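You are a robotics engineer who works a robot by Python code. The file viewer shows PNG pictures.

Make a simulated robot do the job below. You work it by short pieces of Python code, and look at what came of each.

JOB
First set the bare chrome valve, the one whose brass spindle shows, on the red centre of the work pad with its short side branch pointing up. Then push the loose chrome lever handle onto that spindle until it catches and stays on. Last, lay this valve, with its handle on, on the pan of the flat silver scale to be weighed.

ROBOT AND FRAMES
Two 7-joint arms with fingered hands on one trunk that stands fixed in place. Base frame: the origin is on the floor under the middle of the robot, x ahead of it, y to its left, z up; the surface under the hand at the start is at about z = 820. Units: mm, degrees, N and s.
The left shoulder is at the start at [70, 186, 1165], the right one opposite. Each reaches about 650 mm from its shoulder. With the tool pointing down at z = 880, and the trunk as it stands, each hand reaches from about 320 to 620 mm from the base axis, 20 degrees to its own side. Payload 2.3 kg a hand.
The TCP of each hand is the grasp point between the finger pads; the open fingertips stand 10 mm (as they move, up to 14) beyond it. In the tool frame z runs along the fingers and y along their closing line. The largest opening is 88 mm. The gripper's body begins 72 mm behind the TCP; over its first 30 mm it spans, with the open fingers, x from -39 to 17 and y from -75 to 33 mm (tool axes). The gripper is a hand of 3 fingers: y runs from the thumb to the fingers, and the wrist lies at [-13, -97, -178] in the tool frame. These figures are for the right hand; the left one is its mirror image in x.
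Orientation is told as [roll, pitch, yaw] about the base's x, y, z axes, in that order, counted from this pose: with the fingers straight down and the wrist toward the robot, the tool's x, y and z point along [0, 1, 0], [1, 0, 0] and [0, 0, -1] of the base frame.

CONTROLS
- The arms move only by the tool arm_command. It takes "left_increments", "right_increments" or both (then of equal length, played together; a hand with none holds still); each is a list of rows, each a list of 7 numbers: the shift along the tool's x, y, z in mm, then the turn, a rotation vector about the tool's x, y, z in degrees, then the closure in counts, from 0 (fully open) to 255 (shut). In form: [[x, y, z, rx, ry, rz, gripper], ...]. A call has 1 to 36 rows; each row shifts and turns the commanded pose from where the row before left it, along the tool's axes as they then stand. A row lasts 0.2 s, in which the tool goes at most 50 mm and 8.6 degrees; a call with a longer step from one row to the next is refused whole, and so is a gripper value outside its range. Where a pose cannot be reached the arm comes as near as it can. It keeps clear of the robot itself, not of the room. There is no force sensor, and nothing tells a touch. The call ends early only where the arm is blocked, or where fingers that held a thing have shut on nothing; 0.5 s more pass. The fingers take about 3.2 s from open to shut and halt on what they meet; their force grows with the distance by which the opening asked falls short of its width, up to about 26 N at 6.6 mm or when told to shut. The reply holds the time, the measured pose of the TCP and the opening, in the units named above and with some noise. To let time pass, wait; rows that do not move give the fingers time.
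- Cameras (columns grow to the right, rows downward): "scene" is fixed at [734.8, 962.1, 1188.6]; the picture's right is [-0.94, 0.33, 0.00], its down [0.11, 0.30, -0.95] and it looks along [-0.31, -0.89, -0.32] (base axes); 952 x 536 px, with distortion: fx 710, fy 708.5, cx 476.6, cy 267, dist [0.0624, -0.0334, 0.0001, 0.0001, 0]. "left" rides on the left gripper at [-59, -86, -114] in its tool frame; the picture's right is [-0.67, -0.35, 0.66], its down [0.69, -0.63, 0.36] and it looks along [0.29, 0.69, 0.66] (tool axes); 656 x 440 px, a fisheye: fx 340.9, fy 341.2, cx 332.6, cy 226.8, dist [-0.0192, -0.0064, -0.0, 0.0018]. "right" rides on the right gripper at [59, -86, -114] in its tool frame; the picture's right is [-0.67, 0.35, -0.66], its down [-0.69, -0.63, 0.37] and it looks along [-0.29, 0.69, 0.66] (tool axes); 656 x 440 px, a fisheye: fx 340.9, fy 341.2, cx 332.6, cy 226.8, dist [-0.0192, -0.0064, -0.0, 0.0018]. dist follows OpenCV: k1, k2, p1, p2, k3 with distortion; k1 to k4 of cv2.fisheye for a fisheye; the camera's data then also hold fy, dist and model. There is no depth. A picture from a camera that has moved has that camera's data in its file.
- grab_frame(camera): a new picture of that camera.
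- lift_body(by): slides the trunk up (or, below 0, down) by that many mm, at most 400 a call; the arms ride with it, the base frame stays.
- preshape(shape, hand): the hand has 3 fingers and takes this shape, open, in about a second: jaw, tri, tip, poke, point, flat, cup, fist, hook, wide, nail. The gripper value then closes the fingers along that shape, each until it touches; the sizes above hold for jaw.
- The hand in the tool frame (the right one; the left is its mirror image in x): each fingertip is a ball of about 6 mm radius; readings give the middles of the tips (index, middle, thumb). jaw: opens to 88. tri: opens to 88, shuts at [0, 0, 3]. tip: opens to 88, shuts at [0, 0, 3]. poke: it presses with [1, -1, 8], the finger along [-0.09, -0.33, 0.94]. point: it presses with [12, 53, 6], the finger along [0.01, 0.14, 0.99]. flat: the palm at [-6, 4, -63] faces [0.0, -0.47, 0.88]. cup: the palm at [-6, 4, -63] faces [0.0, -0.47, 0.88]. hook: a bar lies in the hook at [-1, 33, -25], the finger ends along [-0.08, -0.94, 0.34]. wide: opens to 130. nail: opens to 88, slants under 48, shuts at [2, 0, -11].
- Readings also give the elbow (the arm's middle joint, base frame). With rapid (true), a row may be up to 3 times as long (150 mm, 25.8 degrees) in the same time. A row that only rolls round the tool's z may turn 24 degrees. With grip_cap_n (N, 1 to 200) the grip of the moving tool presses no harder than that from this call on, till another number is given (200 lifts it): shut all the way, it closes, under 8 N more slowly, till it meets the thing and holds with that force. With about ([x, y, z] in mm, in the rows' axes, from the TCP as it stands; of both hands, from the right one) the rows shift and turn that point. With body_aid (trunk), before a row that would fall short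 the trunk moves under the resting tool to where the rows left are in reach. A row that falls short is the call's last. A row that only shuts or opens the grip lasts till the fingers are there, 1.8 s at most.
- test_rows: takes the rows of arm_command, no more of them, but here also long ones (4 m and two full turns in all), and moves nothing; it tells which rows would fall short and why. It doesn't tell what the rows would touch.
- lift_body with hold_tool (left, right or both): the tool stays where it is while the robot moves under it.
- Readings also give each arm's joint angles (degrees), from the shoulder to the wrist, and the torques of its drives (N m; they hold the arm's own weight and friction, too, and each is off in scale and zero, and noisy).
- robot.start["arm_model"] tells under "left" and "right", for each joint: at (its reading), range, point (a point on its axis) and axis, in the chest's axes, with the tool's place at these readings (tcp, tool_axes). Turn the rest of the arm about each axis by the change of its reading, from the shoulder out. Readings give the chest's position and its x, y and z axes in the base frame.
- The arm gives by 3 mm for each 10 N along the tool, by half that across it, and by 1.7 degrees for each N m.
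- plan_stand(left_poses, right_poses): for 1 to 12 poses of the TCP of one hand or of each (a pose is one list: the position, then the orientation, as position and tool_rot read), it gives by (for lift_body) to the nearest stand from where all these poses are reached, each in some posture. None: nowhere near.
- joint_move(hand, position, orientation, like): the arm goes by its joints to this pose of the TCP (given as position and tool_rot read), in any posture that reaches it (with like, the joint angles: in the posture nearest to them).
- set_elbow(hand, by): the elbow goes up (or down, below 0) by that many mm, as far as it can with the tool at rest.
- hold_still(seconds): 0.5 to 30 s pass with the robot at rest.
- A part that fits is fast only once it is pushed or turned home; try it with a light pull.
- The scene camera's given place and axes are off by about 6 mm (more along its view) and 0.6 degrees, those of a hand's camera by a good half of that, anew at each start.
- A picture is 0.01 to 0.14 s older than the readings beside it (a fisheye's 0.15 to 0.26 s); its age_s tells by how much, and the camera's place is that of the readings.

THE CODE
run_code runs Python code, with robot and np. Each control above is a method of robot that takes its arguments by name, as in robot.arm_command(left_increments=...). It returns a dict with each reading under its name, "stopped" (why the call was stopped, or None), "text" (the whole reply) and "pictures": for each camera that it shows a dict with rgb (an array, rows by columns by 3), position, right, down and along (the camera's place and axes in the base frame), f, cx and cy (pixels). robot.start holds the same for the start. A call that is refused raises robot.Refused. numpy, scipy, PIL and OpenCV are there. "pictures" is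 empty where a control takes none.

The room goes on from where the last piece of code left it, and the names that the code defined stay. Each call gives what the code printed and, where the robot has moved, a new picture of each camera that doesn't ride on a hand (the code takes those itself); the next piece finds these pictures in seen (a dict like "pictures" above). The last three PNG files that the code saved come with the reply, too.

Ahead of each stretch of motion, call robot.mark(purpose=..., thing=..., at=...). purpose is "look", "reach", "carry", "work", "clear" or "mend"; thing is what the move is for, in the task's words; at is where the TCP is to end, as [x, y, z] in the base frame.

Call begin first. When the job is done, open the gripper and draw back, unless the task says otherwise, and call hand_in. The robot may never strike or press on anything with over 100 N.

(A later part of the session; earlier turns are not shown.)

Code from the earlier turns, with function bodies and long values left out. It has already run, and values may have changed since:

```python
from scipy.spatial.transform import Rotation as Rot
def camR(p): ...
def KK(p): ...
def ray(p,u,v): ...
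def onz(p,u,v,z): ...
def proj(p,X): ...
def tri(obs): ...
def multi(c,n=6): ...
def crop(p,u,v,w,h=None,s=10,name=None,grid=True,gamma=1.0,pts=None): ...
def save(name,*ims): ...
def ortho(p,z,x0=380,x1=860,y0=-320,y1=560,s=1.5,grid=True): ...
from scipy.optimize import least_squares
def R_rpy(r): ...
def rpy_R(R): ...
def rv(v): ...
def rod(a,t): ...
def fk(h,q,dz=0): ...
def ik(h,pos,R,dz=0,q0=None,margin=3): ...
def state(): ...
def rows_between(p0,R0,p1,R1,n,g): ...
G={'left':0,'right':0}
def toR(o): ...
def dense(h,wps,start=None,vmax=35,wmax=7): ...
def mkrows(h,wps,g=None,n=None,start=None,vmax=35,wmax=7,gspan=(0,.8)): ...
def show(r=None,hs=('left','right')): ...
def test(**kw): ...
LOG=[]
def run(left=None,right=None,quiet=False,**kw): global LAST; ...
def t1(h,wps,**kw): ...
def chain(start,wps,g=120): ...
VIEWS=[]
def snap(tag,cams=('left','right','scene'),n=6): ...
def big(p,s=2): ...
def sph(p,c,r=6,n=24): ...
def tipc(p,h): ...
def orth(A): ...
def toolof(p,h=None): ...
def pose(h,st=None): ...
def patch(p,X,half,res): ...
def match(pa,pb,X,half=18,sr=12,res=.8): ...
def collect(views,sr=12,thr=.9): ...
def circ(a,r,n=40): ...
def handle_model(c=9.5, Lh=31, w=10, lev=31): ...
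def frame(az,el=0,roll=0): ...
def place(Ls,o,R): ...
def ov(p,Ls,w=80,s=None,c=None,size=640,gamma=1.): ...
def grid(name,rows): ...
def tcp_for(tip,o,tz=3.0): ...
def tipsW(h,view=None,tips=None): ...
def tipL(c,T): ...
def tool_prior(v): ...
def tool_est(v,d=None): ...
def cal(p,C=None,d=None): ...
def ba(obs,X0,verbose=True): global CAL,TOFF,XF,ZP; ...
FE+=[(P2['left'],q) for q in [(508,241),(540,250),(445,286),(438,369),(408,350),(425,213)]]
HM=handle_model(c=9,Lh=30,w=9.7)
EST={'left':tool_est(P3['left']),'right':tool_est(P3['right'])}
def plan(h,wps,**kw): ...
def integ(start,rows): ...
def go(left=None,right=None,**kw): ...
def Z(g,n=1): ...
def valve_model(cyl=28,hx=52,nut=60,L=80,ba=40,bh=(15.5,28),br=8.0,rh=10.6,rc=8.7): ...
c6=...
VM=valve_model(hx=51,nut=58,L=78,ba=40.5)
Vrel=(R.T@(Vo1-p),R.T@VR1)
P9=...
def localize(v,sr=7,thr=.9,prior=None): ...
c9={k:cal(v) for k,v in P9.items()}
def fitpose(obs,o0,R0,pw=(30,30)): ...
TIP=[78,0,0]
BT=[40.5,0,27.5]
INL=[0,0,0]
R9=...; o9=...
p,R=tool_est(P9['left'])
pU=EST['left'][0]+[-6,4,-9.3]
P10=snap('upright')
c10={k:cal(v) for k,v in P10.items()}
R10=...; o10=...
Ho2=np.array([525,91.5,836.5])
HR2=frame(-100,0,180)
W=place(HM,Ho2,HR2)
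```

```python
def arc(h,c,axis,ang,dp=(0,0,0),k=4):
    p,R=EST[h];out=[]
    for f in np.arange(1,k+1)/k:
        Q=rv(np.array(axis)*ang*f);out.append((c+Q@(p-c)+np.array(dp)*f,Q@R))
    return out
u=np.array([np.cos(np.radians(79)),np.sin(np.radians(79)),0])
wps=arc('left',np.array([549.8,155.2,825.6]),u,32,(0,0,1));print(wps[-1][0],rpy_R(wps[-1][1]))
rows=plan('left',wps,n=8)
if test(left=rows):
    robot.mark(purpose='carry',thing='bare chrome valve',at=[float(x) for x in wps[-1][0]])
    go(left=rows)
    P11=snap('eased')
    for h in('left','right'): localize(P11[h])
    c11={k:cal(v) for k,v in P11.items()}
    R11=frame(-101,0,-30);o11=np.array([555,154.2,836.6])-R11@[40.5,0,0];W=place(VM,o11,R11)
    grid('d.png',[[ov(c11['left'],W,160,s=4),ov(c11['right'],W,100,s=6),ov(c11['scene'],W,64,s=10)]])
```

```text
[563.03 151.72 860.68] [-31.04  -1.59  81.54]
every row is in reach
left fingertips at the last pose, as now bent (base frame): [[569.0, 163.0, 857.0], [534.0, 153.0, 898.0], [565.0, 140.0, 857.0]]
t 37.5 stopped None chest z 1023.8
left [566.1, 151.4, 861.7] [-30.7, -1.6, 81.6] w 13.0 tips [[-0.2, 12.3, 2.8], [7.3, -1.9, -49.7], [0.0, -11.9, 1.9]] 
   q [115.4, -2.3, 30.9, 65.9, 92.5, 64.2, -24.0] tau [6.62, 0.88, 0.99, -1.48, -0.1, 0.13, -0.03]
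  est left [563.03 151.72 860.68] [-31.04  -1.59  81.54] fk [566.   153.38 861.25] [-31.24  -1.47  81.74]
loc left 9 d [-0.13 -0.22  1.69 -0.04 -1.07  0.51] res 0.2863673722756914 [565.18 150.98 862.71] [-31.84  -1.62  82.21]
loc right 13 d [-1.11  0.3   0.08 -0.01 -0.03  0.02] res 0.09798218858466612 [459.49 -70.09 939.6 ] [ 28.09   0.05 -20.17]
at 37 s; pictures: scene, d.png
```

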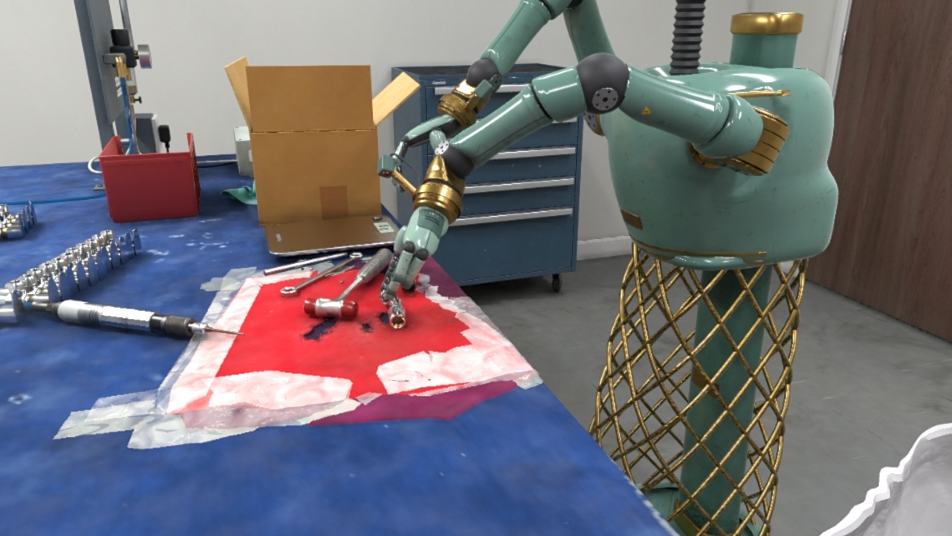

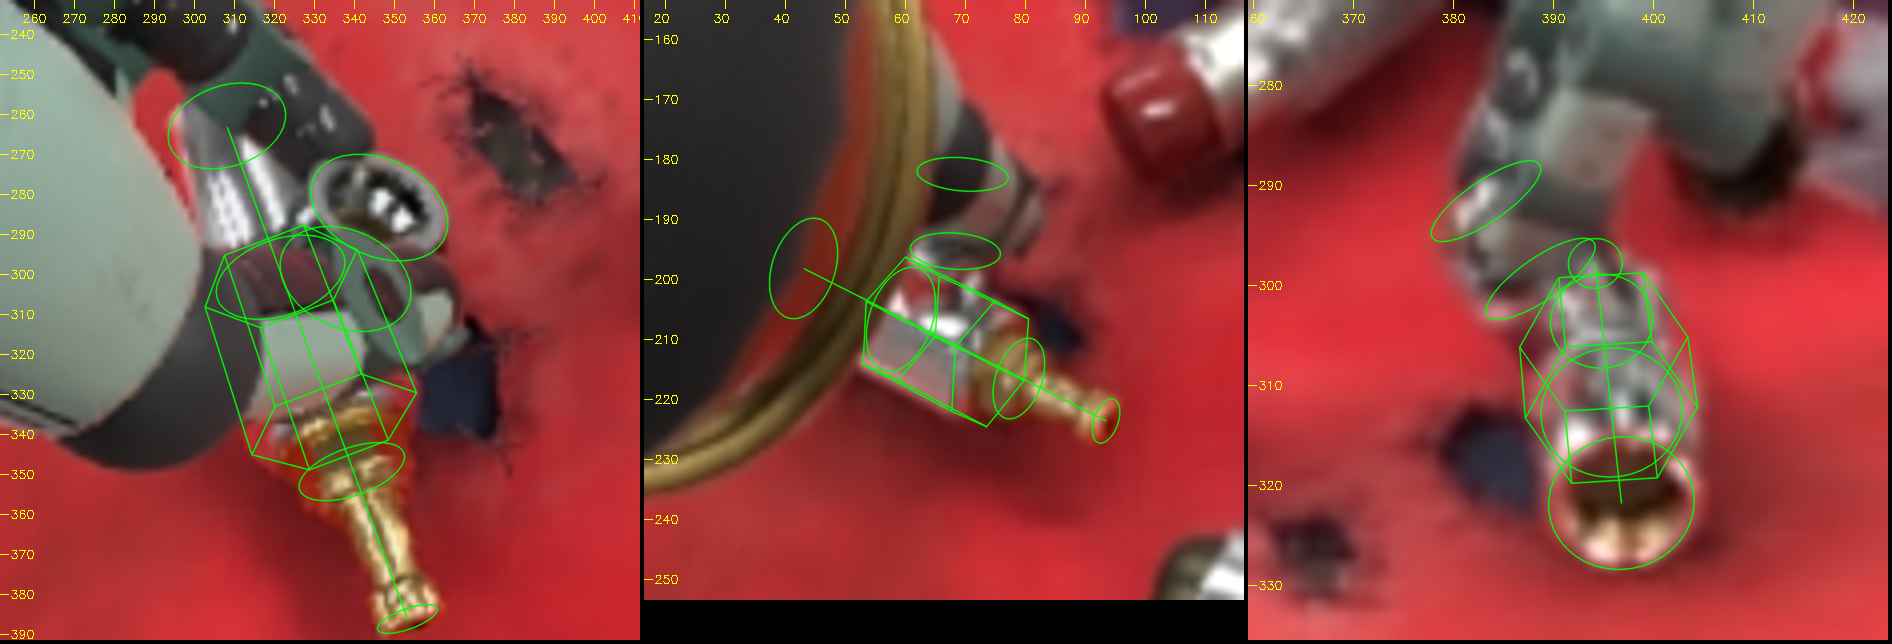

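```python
EST['left']=(np.array([564.2,151.3,860.9]),EST['left'][1]);EST['right']=tool_est(P11['right'])
oL=[-24,0,-11];gL=tcp_for(o11+R11@[16.5,0,0]+[0,0,1.7],oL)
oR=[25,0,-11];Ho2=np.array([522.7,92.5,837.4]);HR2=frame(-101.5,0,180);gR=tcp_for(Ho2+HR2@[15.5,0,0]+[0,0,1.3],oR)
print(gL,gR)
p,R=EST['left'];G['left']=140
rl=plan('left',[(p-22*R[:,2],R),([560,175,888],[-27,0,35]),(gL+[1,8,36],oL)],vmax=25)
rr=plan('right',[([505,40,895],[26,0,-13]),(gR+[0.5,3,28],oR)],n=len(rl),g=150)
G['left']=255
exl=chain(integ(EST['left'],rl),[(gL,oL,2),(gL+[-5,1,1],[-24,-22,-11],3),(gL+[-5,1,1],[-24,-22,-11],3)],150)
exr=chain(integ(EST['right'],rr),[(gR,oR,2),([537,90,843],oR,3),([545.5,133,843],oR,3)],150)
print(len(rl));ok=test(left=rl+exl,right=rr+exr)
```

```text
[559.81 178.96 841.04] [519.37  76.07 841.42]
17
every row is in reach
left fingertips at the last pose, as now bent (base frame): [[567.0, 177.0, 843.0], [544.0, 209.0, 879.0], [545.0, 182.0, 834.0]]
right fingertips at the last pose, as now bent (base frame): [[574.0, 132.0, 843.0], [573.0, 120.0, 837.0], [515.0, 139.0, 841.0]]
at 37 s; pictures: scene
```

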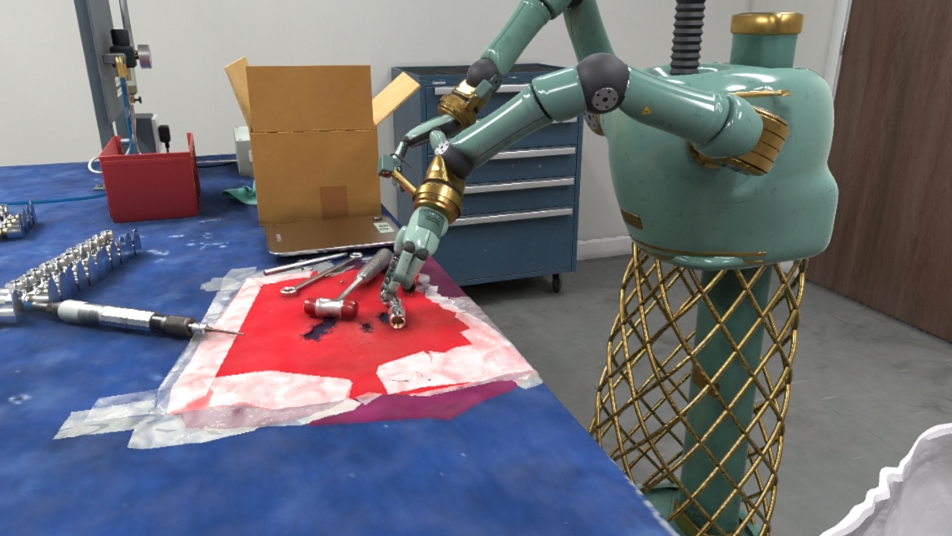

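```python
def spheres(h,p,R):
    s=1 if h=='right' else -1
    L=[([59,-86,-118],22),([30,-72,-115],12),([-13,-97,-178],30),([-13,-60,-128],32),([-10,-30,-95],28),([-5,15,-70],25),([-3,38,-35],18),([0,-40,-45],16)]
    return np.array([p+R@(np.array(c)*[s,1,1]) for c,r in L]),np.array([r for c,r in L])
def gap(a,b):
    A,ra=spheres('left',*a);B,rb=spheres('right',*b)
    return (np.linalg.norm(A[:,None]-B[None],axis=2)-ra[:,None]-rb[None]).min()
rr=Z(120,6)+plan('right',[([505,40,895],[26,0,-13]),(gR+[0.5,3,28],oR)],n=len(rl)-6,g=150)
gs=[round(gap(integ(EST['left'],rl[:i]),integ(EST['right'],rr[:i]))) for i in range(len(rl)+1)];print(gs)
print('at push end',gap((gL+[-5,1,1],R_rpy([-24,-22,-11])),(np.array([545.5,133,843]),R_rpy(oR))),gap((gL,R_rpy(oL)),(np.array([550.5,132,843]),R_rpy(oR))))
if min(gs)>25 and test(left=rl+exl,right=rr+exr):
    robot.mark(purpose='clear',thing='bare chrome valve',at=[float(x) for x in EST['left'][0]])
    go(left=Z(140))
    robot.mark(purpose='reach',thing='loose chrome lever handle, and the valve to steady it',at=[float(x) for x in gR])
    go(left=rl,right=rr)
    LAST=robot.preshape(shape='jaw',hand='left');G['left']=0;show()
    P12=snap('pre2')
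    for h in('left','right'): localize(P12[h])
    c12={k:cal(v) for k,v in P12.items()}
    W=place(VM,o11,R11);W2=place(HM,Ho2,HR2)
    grid('d.png',[[ov(c12['left'],W,200,s=3),ov(c12['right'],W,128,s=5),ov(c12['scene'],W,64,s=10)],[ov(c12['left'],W2,100,s=6),ov(c12['right'],W2,128,s=5),ov(c12['scene'],W2,64,s=10)]])
    save('a.png',big(P12['left'],1.4),big(P12['right'],1.4))
```

```text
[95, 90, 84, 96, 110, 126, 143, 151, 143, 129, 117, 105, 94, 85, 76, 69, 64, 62]
at push end 27.771564225644298 -5.5817359428476365
every row is in reach
left fingertips at the last pose, as now bent (base frame): [[567.0, 177.0, 843.0], [544.0, 209.0, 879.0], [545.0, 182.0, 834.0]]
right fingertips at the last pose, as now bent (base frame): [[574.0, 133.0, 843.0], [573.0, 120.0, 837.0], [516.0, 139.0, 841.0]]
t 38.9 stopped None chest z 1023.8
left [566.6, 152.2, 859.3] [-30.7, -1.6, 81.6] w 39.9 tips [[-0.6, 26.0, 3.1], [6.6, -3.1, -39.9], [-0.2, -26.0, 2.1]] 
   q [115.2, -2.3, 30.8, 65.9, 92.4, 64.1, -24.0] tau [7.74, 0.65, 0.75, -1.89, -0.35, 0.18, 0.05]
  est left [564.2 151.3 860.9] [-31.04  -1.59  81.54] fk [565.83 153.75 859.66] [-31.1   -1.54  81.65]
t 44.7 stopped None chest z 1025.2
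left [561.7, 190.0, 875.1] [-24.3, 0.5, -8.5] w 39.9 tips [[-0.6, 26.0, 3.1], [6.6, -3.1, -39.9], [-0.2, -26.0, 2.1]] 
   q [82.6, 37.4, 111.4, 52.1, 93.9, 60.5, -171.4] tau [8.13, 0.8, 2.27, 0.73, 0.2, -0.4, 0.05]
right [519.0, 78.3, 871.0] [25.3, -0.1, -11.0] w 36.6 tips [[4.9, 24.3, 2.1], [-9.3, 23.4, 2.0], [-0.2, -25.0, 1.5]] 
   q [123.9, -15.2, 32.5, 71.0, -74.3, -22.8, 106.1] tau [9.65, 2.04, 0.55, -2.23, -0.19, 0.13, -0.01]
  est left [560.81 186.96 877.04] [-24.  -0. -11.] fk [560.85 189.52 878.4 ] [-24.13   0.09  -8.39]
  est right [519.87  79.07 869.42] [ 25.   0. -11.] fk [519.02  78.58 873.18] [ 25.37  -0.41 -11.12]
t 45.6 stopped None chest z 1025.2
left [561.8, 190.1, 875.1] [-24.3, 0.5, -8.5] w 80.1 tips [[-4.9, 49.3, 1.9], [9.0, 42.5, 3.4], [-0.1, -49.8, 0.6]] 
   q [82.6, 37.5, 111.4, 52.1, 94.0, 60.5, -171.5] tau [7.94, 0.48, 2.35, 0.7, 0.2, -0.38, 0.04]
right [519.2, 78.2, 870.9] [25.2, -0.1, -11.0] w 36.6 tips [[4.9, 24.3, 2.1], [-9.3, 23.4, 2.0], [-0.2, -25.0, 1.5]] 
   q [123.8, -15.2, 32.5, 70.9, -74.3, -22.9, 106.0] tau [9.29, 1.77, 0.54, -2.37, -0.16, 0.13, 0.0]
loc left 10 d [-1.73 -0.55  1.68  0.1  -0.07  0.09] res 0.648900632630415 [559.43 189.68 877.08] [-24.21   0.44  -8.32]
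loc right 9 d [-0.64  0.28  0.22 -0.04  0.06 -0.11] res 0.21818037938434998 [520.07  78.9  871.25] [ 25.16  -0.04 -11.13]
at 46 s; pictures: scene, d.png, a.png
```

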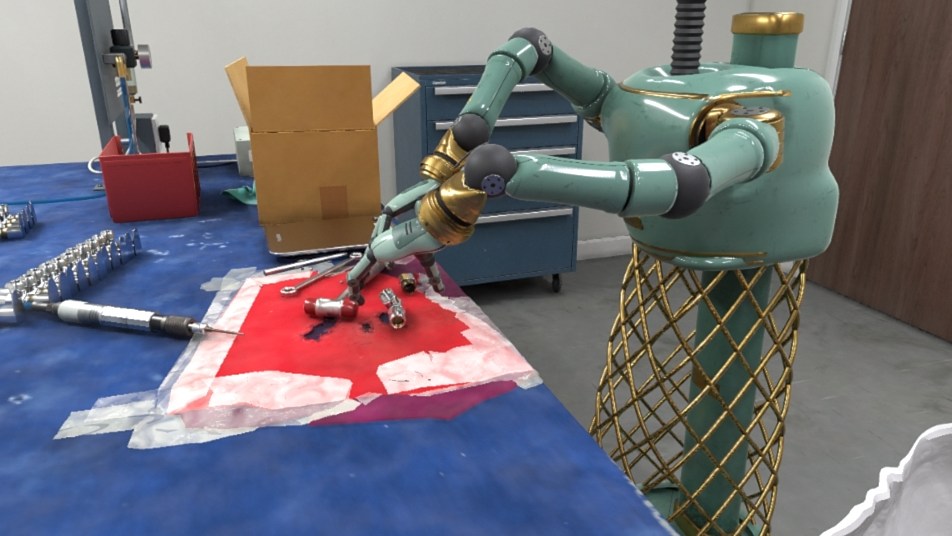

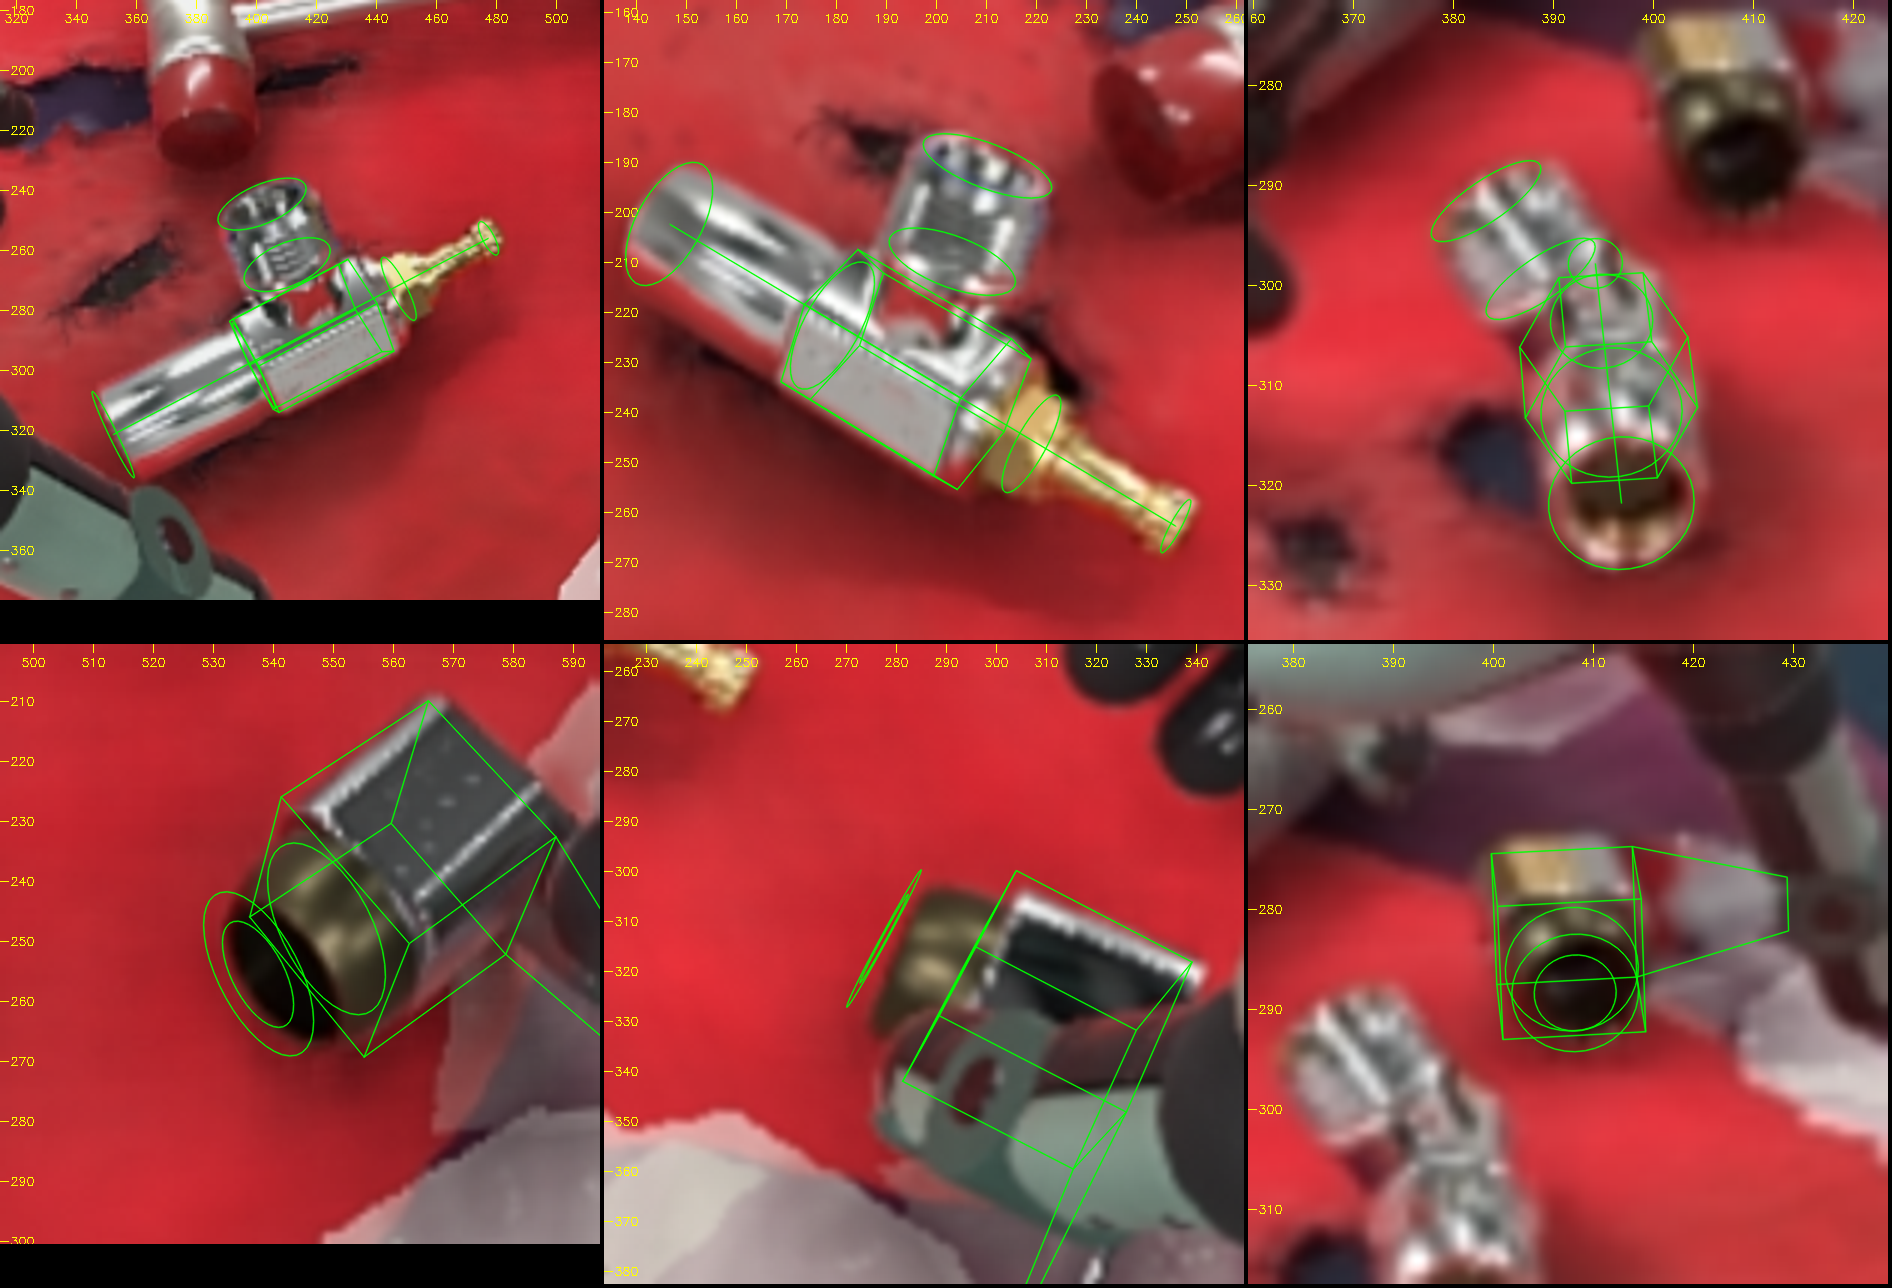

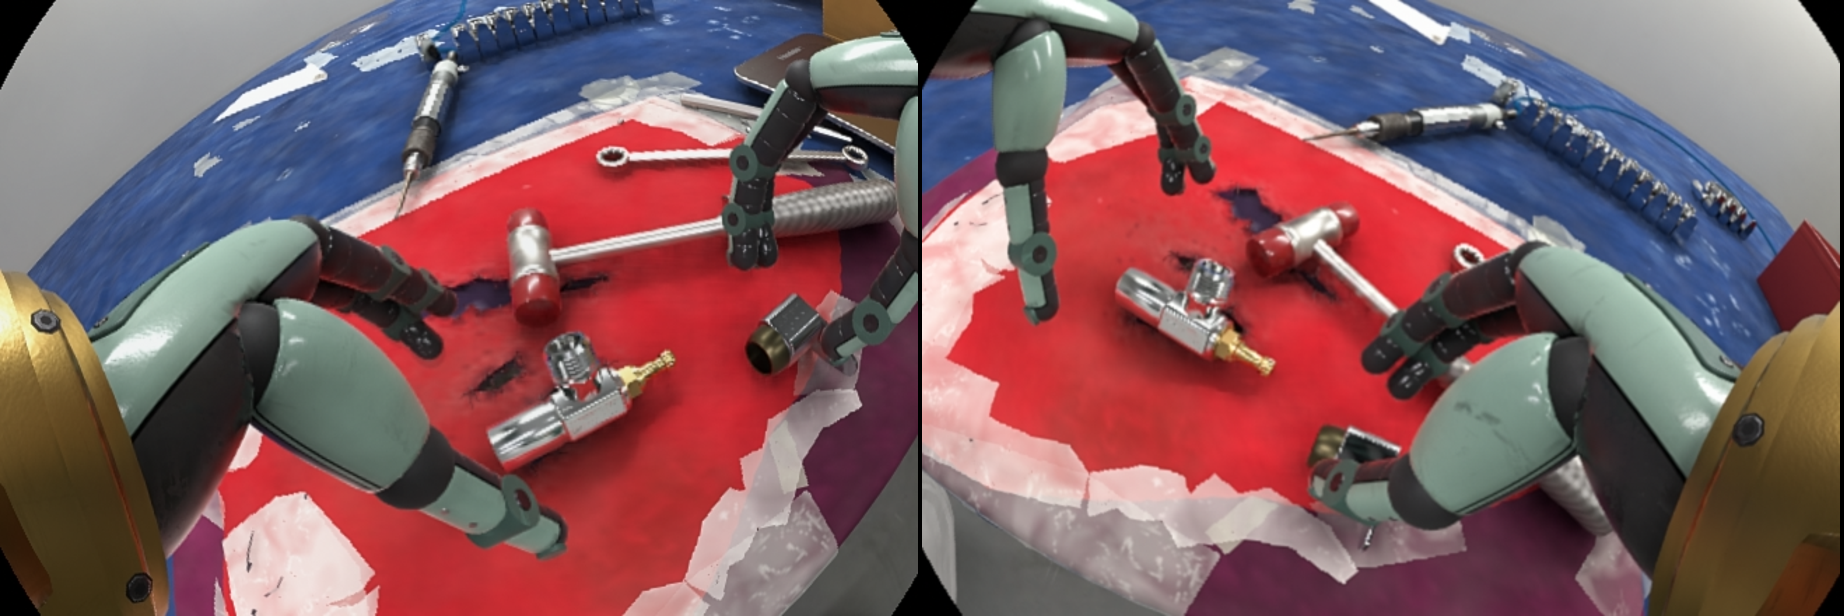

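```python
print(LOG[-1]['text'][:600])
r=robot.test_rows(left_increments=Z(0));print(r['text'])
T=np.array(LAST['left_fingertips'])
print(EST['left'][0]+T@EST['left'][1].T);p,R=tool_est(P12['left']);print(p+T@R.T)
q=LAST['left_joint angles']
for o in [[-24,0,-11],[-24,0,-8],[-24,-10,-11],[-24,-22,-11],[-24,-22,-5],[-28,-22,-11]]:
    qq,e=ik('left',gL,R_rpy(o),-140,q,margin=2);print(o,qq,round(e,2),fk('left',qq,-140)[2][3])
```

```text
t: 44.7
left_position: [561.7, 190.0, 875.1]
left_tool_rot: [-24.3, 0.5, -8.5]
left_width: 39.9
left_shape: tip
left_fingertips: [[-0.6, 26.0, 3.1], [6.6, -3.1, -39.9], [-0.2, -26.0, 2.1]]
left_joint angles: [82.6, 37.4, 111.4, 52.1, 93.9, 60.5, -171.4]
left_joint torques: [8.13, 0.8, 2.27, 0.73, 0.2, -0.4, 0.05]
left_elbow: [266.0, 308.2, 1010.0]
right_position: [519.0, 78.3, 871.0]
right_tool_rot: [25.3, -0.1, -11.0]
right_width: 36.6
right_shape: jaw
right_fingertips: [[4.9, 24.3, 2.1], [-9.3, 23.4, 2.0], [-0.2, -25.0, 1.5]]
right_joint angles: [123.9, -15.2, 32.5, 71.0, -74.3, -22.8, 106.1
every row is in reach
left fingertips at the last pose, as now bent (base frame): [[609.0, 176.0, 876.0], [608.0, 188.0, 868.0], [511.0, 195.0, 875.0]]
[[608.2  172.4  877.3 ]
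 [603.84 185.56 870.27]
 [511.86 196.13 876.53]]
[[607.45 177.35 876.98]
 [602.41 190.28 869.96]
 [510.1  196.55 876.95]]
[-24, 0, -11] [  76.13   37.55  112.88   56.57   90.02   55.64 -170.  ] 6.65 [264.88 310.75 985.23]
[-24, 0, -8] [  77.41   37.37  110.21   54.99   92.25   54.45 -169.66] 0.0 [266.07 309.82 988.39]
[-24, -10, -11] [  71.36   44.44  112.3    67.79   90.01   43.04 -170.  ] 4.13 [245.8  333.1  974.45]
[-24, -22, -11] [  68.33   51.24  106.45   77.68   90.01   24.16 -170.  ] 4.66 [225.6  352.7  969.96]
[-24, -22, -5] [  61.38   50.54  116.3    81.68   70.92   27.55 -153.82] 0.0 [220.61 351.63 954.83]
[-28, -22, -11] [  64.33   50.94  112.14   77.91   90.01   25.52 -170.  ] 11.96 [222.72 352.31 961.34]
at 46 s; pictures: scene
```

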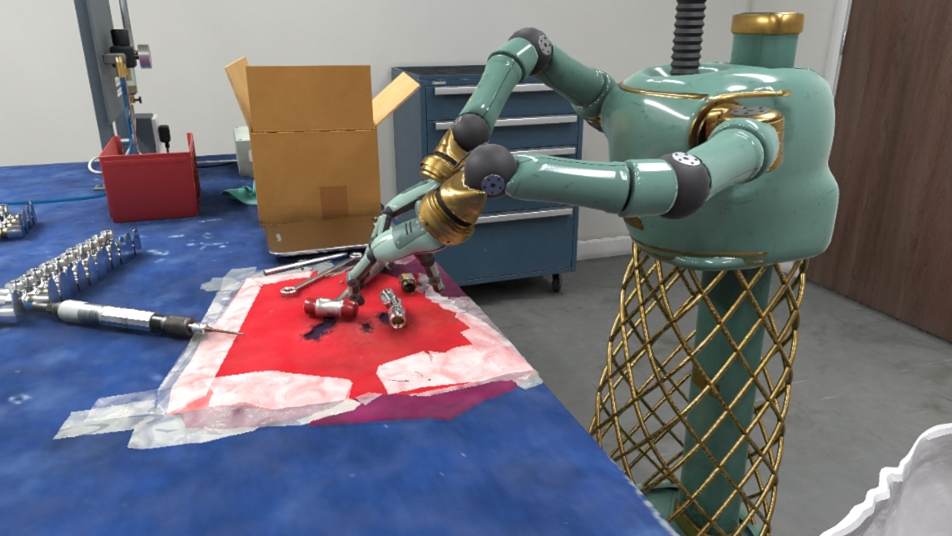

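```python
pE,RE=EST['left'];pM,RM=tool_est(P12['left'])
row=[[0,0,0]+list(RE.T@[0,0,15.])+[0],[0,-60,0,0,0,0,0]]
print(robot.test_rows(left_increments=row)['text'])
for s in[(pE,RE),(pM,RM)]:
    p,R=integ(s,row);print((p+T@R.T)[[0,2]])
for o in [[-21,0,-8],[-21,0,-6],[-21,-11,-5],[-21,-22,-5]]:
    qq,e=ik('left',gL,R_rpy(o),-140,q,margin=6);print(o,qq,round(e,2))
vv=[v for v in VIEWS if (v['cam']!='scene' and v['tag'] in('start','high','preH','pre2')) or (v['cam']=='left' and v['tag'] in('nearH','placeH','upright')) or (v['cam']=='scene' and v['tag']=='start')]
FE+=[(P12['right'],q) for q in [(232,144),(131,336),(253,343),(72,305),(270,397),(186,188)]]
ba(*collect(vv,sr=6,thr=.93))
c12={k:cal(v) for k,v in P12.items()}
save('a.png',crop(c12['left'],460,270,280,160,s=6))
save('b.png',crop(c12['right'],245,290,230,230,s=5))
```

```text
every row is in reach
left fingertips at the last pose, as now bent (base frame): [[551.0, 181.0, 876.0], [547.0, 193.0, 869.0], [452.0, 175.0, 876.0]]
[[550.5  180.97 877.3 ]
 [451.3  178.96 876.53]]
[[549.41 183.22 877.43]
 [450.41 176.57 877.48]]
[-21, 0, -8] [  79.46   38.01  106.12   57.93   90.02   53.37 -166.  ] 1.02
[-21, 0, -6] [  78.46   38.29  107.82   59.44   86.87   53.69 -162.62] 0.0
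[-21, -11, -5] [  71.54   46.23  110.13   74.98   76.27   41.05 -153.7 ] 0.0
[-21, -22, -5] [  60.07   49.82  118.85   83.84   62.41   30.95 -148.49] 0.0
obs 221 med px 0.11260575665795614 max 3.018362823482761 fix [-0.52  0.61 -0.2   1.45 -0.52 -0.03 -0.08 -0.24 -0.32  0.07 -1.63  1.09 -0.36 -0.14  0.25  0.49 -0.55 -1.55  0.11  0.07  0.56  0.19 -0.3  -0.27]
{'left': array([ 1.74,  1.29,  3.6 ,  0.2 , -0.37,  0.21]), 'right': array([-0.27, -3.63, -0.08, -0.13, -0.51,  0.02]), 'scene': array([ 3.08,  3.73, -3.38,  0.81, -0.04, -0.11])} 825.7108229282635 [ 0.34  0.18 -0.27]
left high 21 [ 544.73  166.96 1052.53] [-22.33  -0.22  93.06] d [ 1.7   0.61 -0.7   0.01 -0.05  0.06] fk- [-1.87  1.75  2.04]
left start 24 [301.84 346.07 998.11] [-0.09  0.05  0.01] d [-0.09 -0.35 -0.22 -0.03  0.03  0.03] fk- [ 1.13 -0.13  0.3 ]
right start 30 [ 458.51    3.91 1128.68] [-0.08  0.03 -0.01] d [ 0.07 -0.18  0.4  -0.04 -0.06  0.02] fk- [-0.46 -0.3  -0.71]
right high 28 [ 459.18  -71.17 1079.56] [ 28.12  -0.03 -20.18] d [ 0.45 -0.33 -0.42  0.03 -0.03  0.01] fk- [-1.81  2.    0.87]
left preH 18 [543.82 166.44 913.67] [-22.28  -0.27  93.01] d [ 0.11 -1.27 -1.28  0.05 -0.01 -0.02] fk- [-0.28  2.78  2.04]
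right preH 23 [459.28 -70.4  939.63] [ 28.14   0.09 -20.18] d [-0.13 -0.56 -0.03  0.02  0.04  0.  ] fk- [-1.18  2.51  1.82]
left nearH 15 [561.17 165.1  858.67] [-22.     0.18  87.39] d [ 0.19  0.97  0.24  0.03  0.02 -0.14] fk- [0.34 1.71 1.23]
left upright 13 [544.28 156.43 863.71] [-62.9   -0.21  82.15] d [-0.88  0.28  0.86 -0.06  0.13 -0.1 ] fk- [ 1.39  1.55 -0.04]
right pre2 14 [520.23  78.73 871.21] [ 25.18  -0.08 -11.07] d [-0.47  0.11  0.19 -0.03  0.02 -0.04] fk- [-1.   -0.45  1.56]
left pre2 10 [561.02 190.51 876.02] [-24.36   0.5   -8.39] d [-0.14  0.28  0.63 -0.04  0.02  0.03] fk- [-0.27 -0.36  2.48]
left placeH 5 [520.73  72.54 840.93] [-21.88   0.13  -9.67] d [-0.37  0.09  0.07 -0.02 -0.07  0.04] fk- [0.93 0.3  1.33]
right nearH 0 [459.52 -69.68 939.31] [ 28.14   0.04 -20.18] d [ 0.02  0.13  0.15  0.01 -0.    0.  ] fk- [-1.26  1.34  1.58]
at 46 s; pictures: scene, a.png, b.png
```

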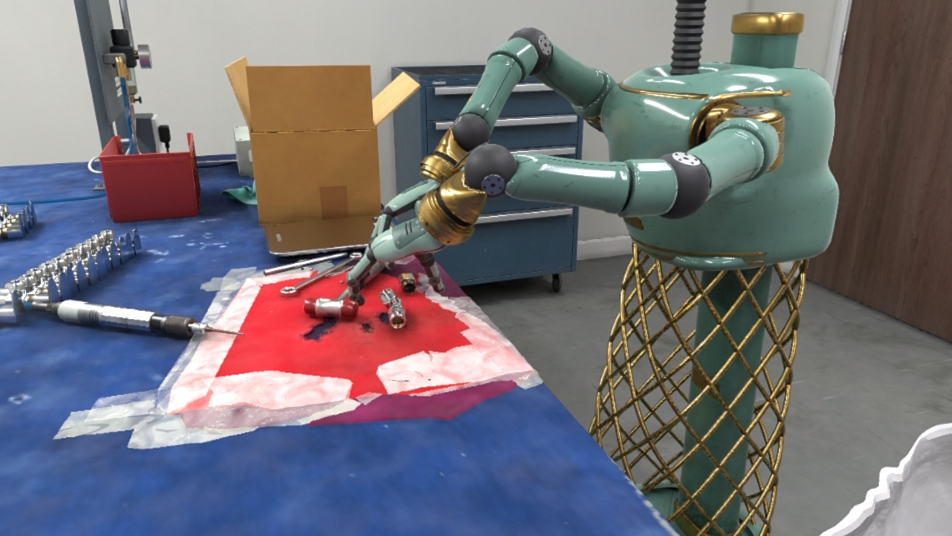

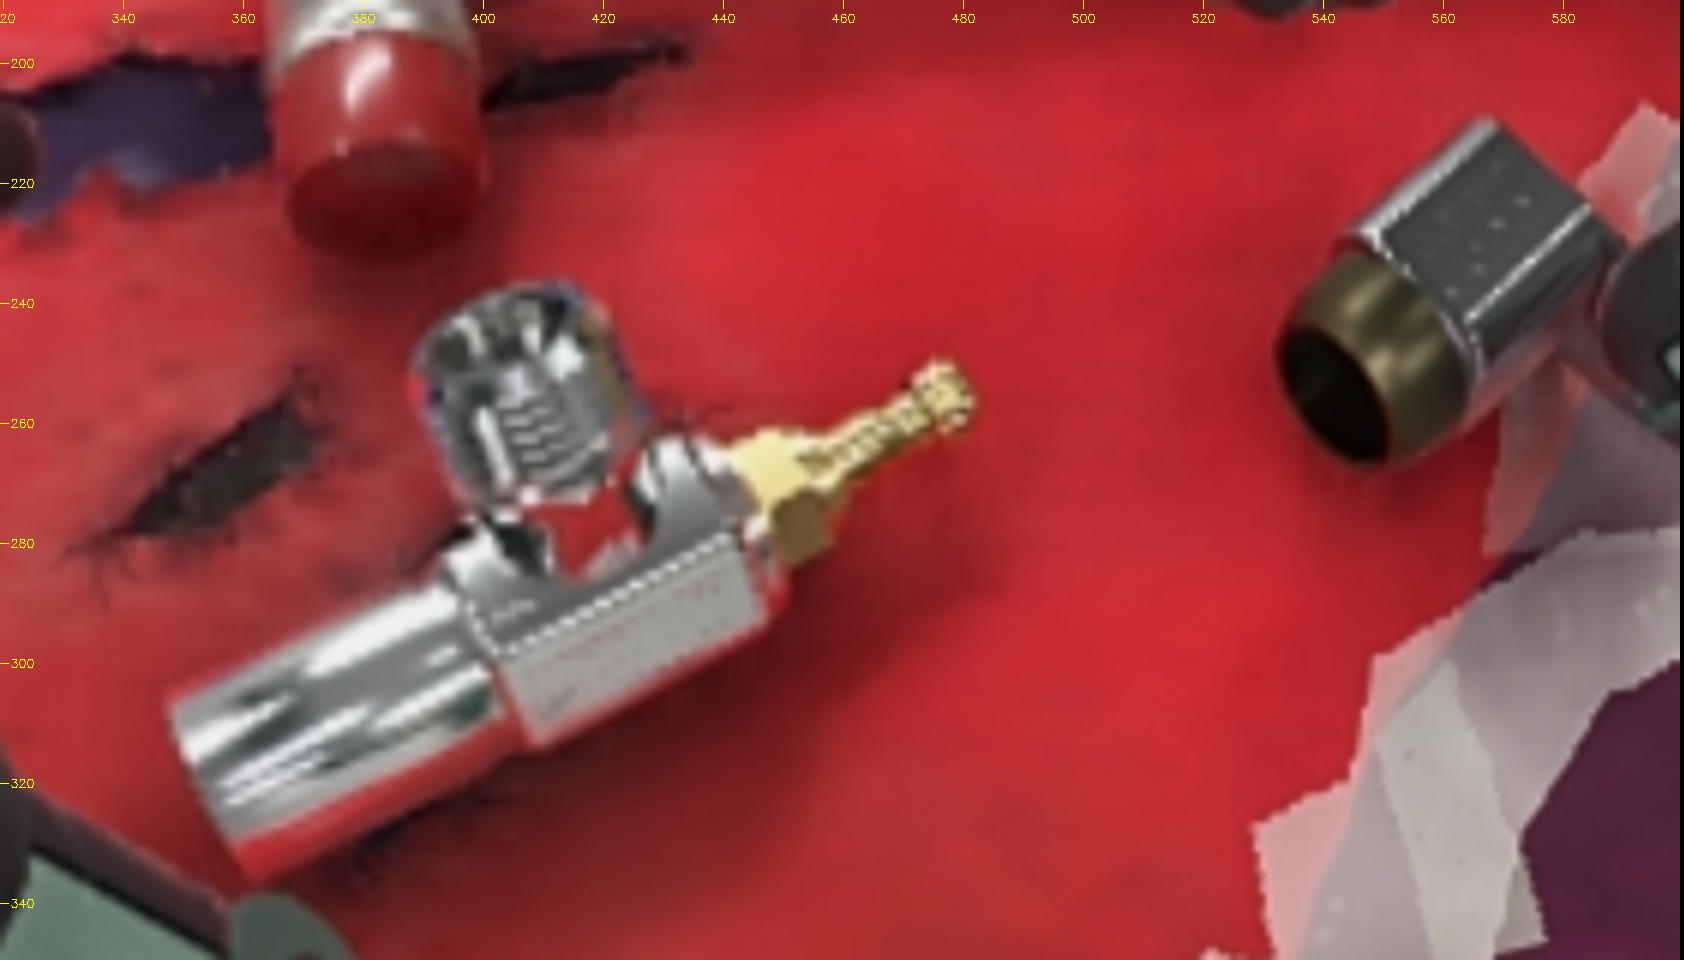

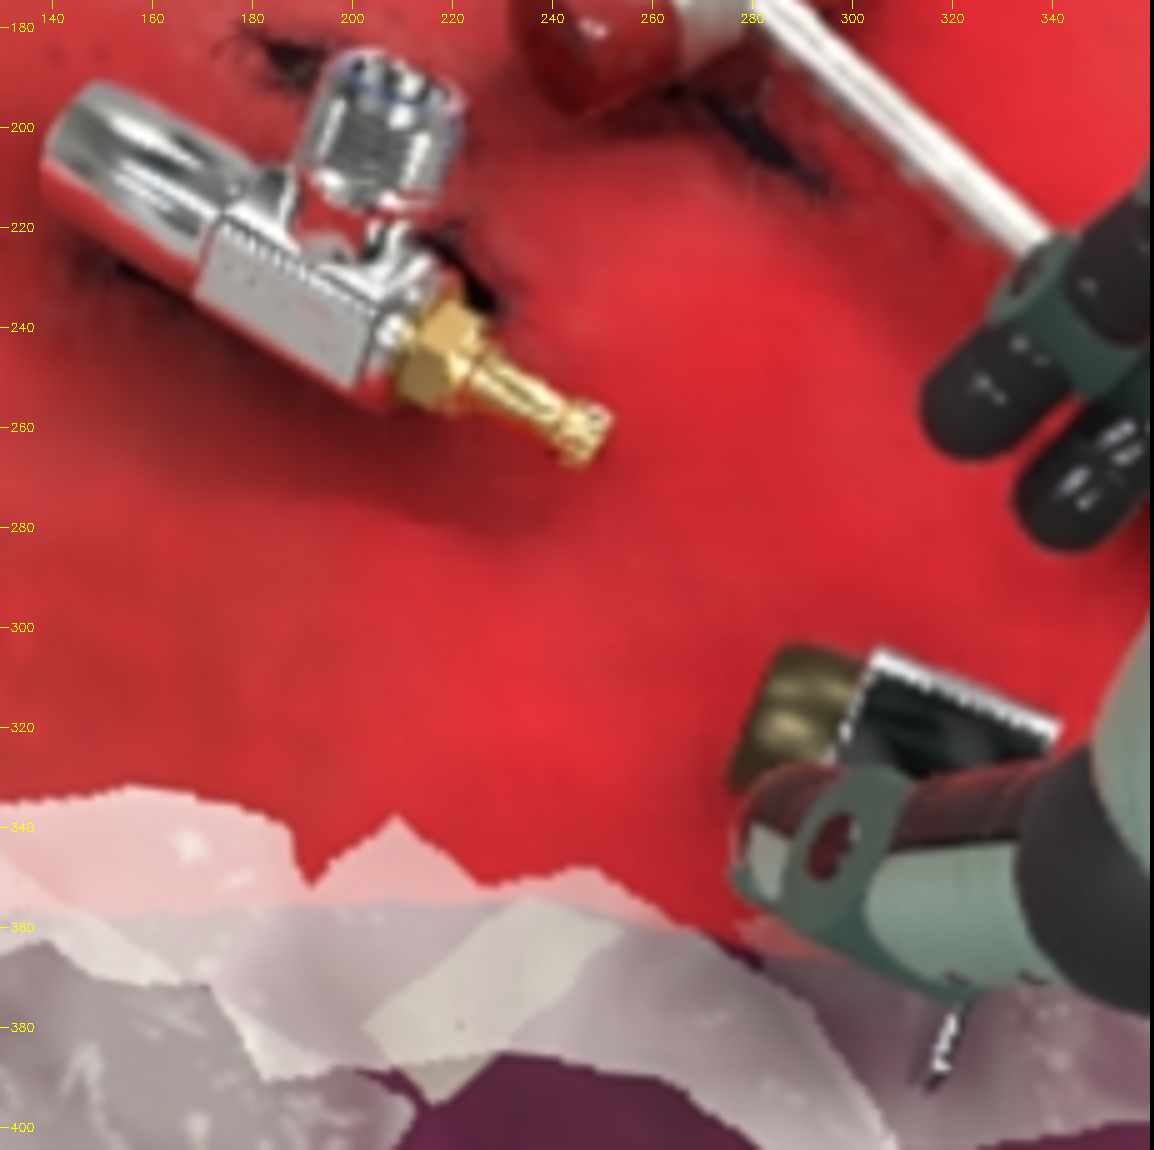

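```python
def handle_model(c=9,Lh=30,w=9.7,k=7.2,lev=31.5):
    oc=lambda a:np.array([[a,w,k],[a,w,-k],[a,k,-w],[a,-k,-w],[a,-w,-k],[a,-w,k],[a,-k,w],[a,k,w],[a,w,k]],float)
    Ls=[circ(0,7),circ(c,9.2),oc(c),oc(Lh)]
    for a,b in zip(oc(c)[:8],oc(Lh)[:8]): Ls.append(np.array([a,b]))
    Ls.append(np.array([[Lh,k,w],[Lh,lev,5],[Lh,lev,-5],[Lh,k,-w]],float));return Ls
HM=handle_model();VM=valve_model(hx=51,nut=60,L=78,ba=40.5,rc=9)
cl,cr,cs=c12['left'],c12['right'],c12['scene']
print('tip',tri([(cl,478.5,255),(cr,247.7,262.5)]));print('inlet',tri([(cl,355.3,321.3),(cs,396.8,321.7)]));print('mouth',tri([(cl,541.7,255.2),(cs,408.3,287.7),(cr,279.5,318.5)]))
oV2,RV2=fitpose([(cl,TIP,(478.5,255),.7),(cr,TIP,(247.7,262.5),.7),(cl,INL,(355.3,321.3),.7),(cs,INL,(396.8,321.7),.7),(cl,BT,(404,245),1),(cr,BT,(210,191),1)],o11,R11)
Ho2=tri([(cl,541.7,255.2),(cr,279.5,318.5)])[0];HR2=frame(-98,0,180)
W=place(VM,oV2,RV2);W2=place(HM,Ho2,HR2);print(Ho2)
grid('d.png',[[ov(cl,W,160,s=4),ov(cr,W,128,s=5),ov(cs,W,64,s=10)],[ov(cl,W2,80,s=8),ov(cr,W2,128,s=5),ov(cal(P10['right']),W2,80,s=8)]])
```

```text
tip (array([548.32, 117.23, 837.28]), [0.21705390082942805, 0.21705390082941628])
inlet (array([563.2 , 192.87, 835.63]), [0.1592375881084255, 0.1592375881084334])
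mouth (array([522.3 ,  90.16, 836.45]), [0.16156203811931444, 0.7892655368015121, 0.948777399649989])
o [563.19 193.38 835.76] az -100.9 el 0.9 roll -29.8 res [ 0.75  0.15  1.29  0.16 -1.27  0.25  0.32  0.17 -0.45  0.2  -0.08  0.28]
[521.97  90.31 836.28]
at 46 s; pictures: d.png
```

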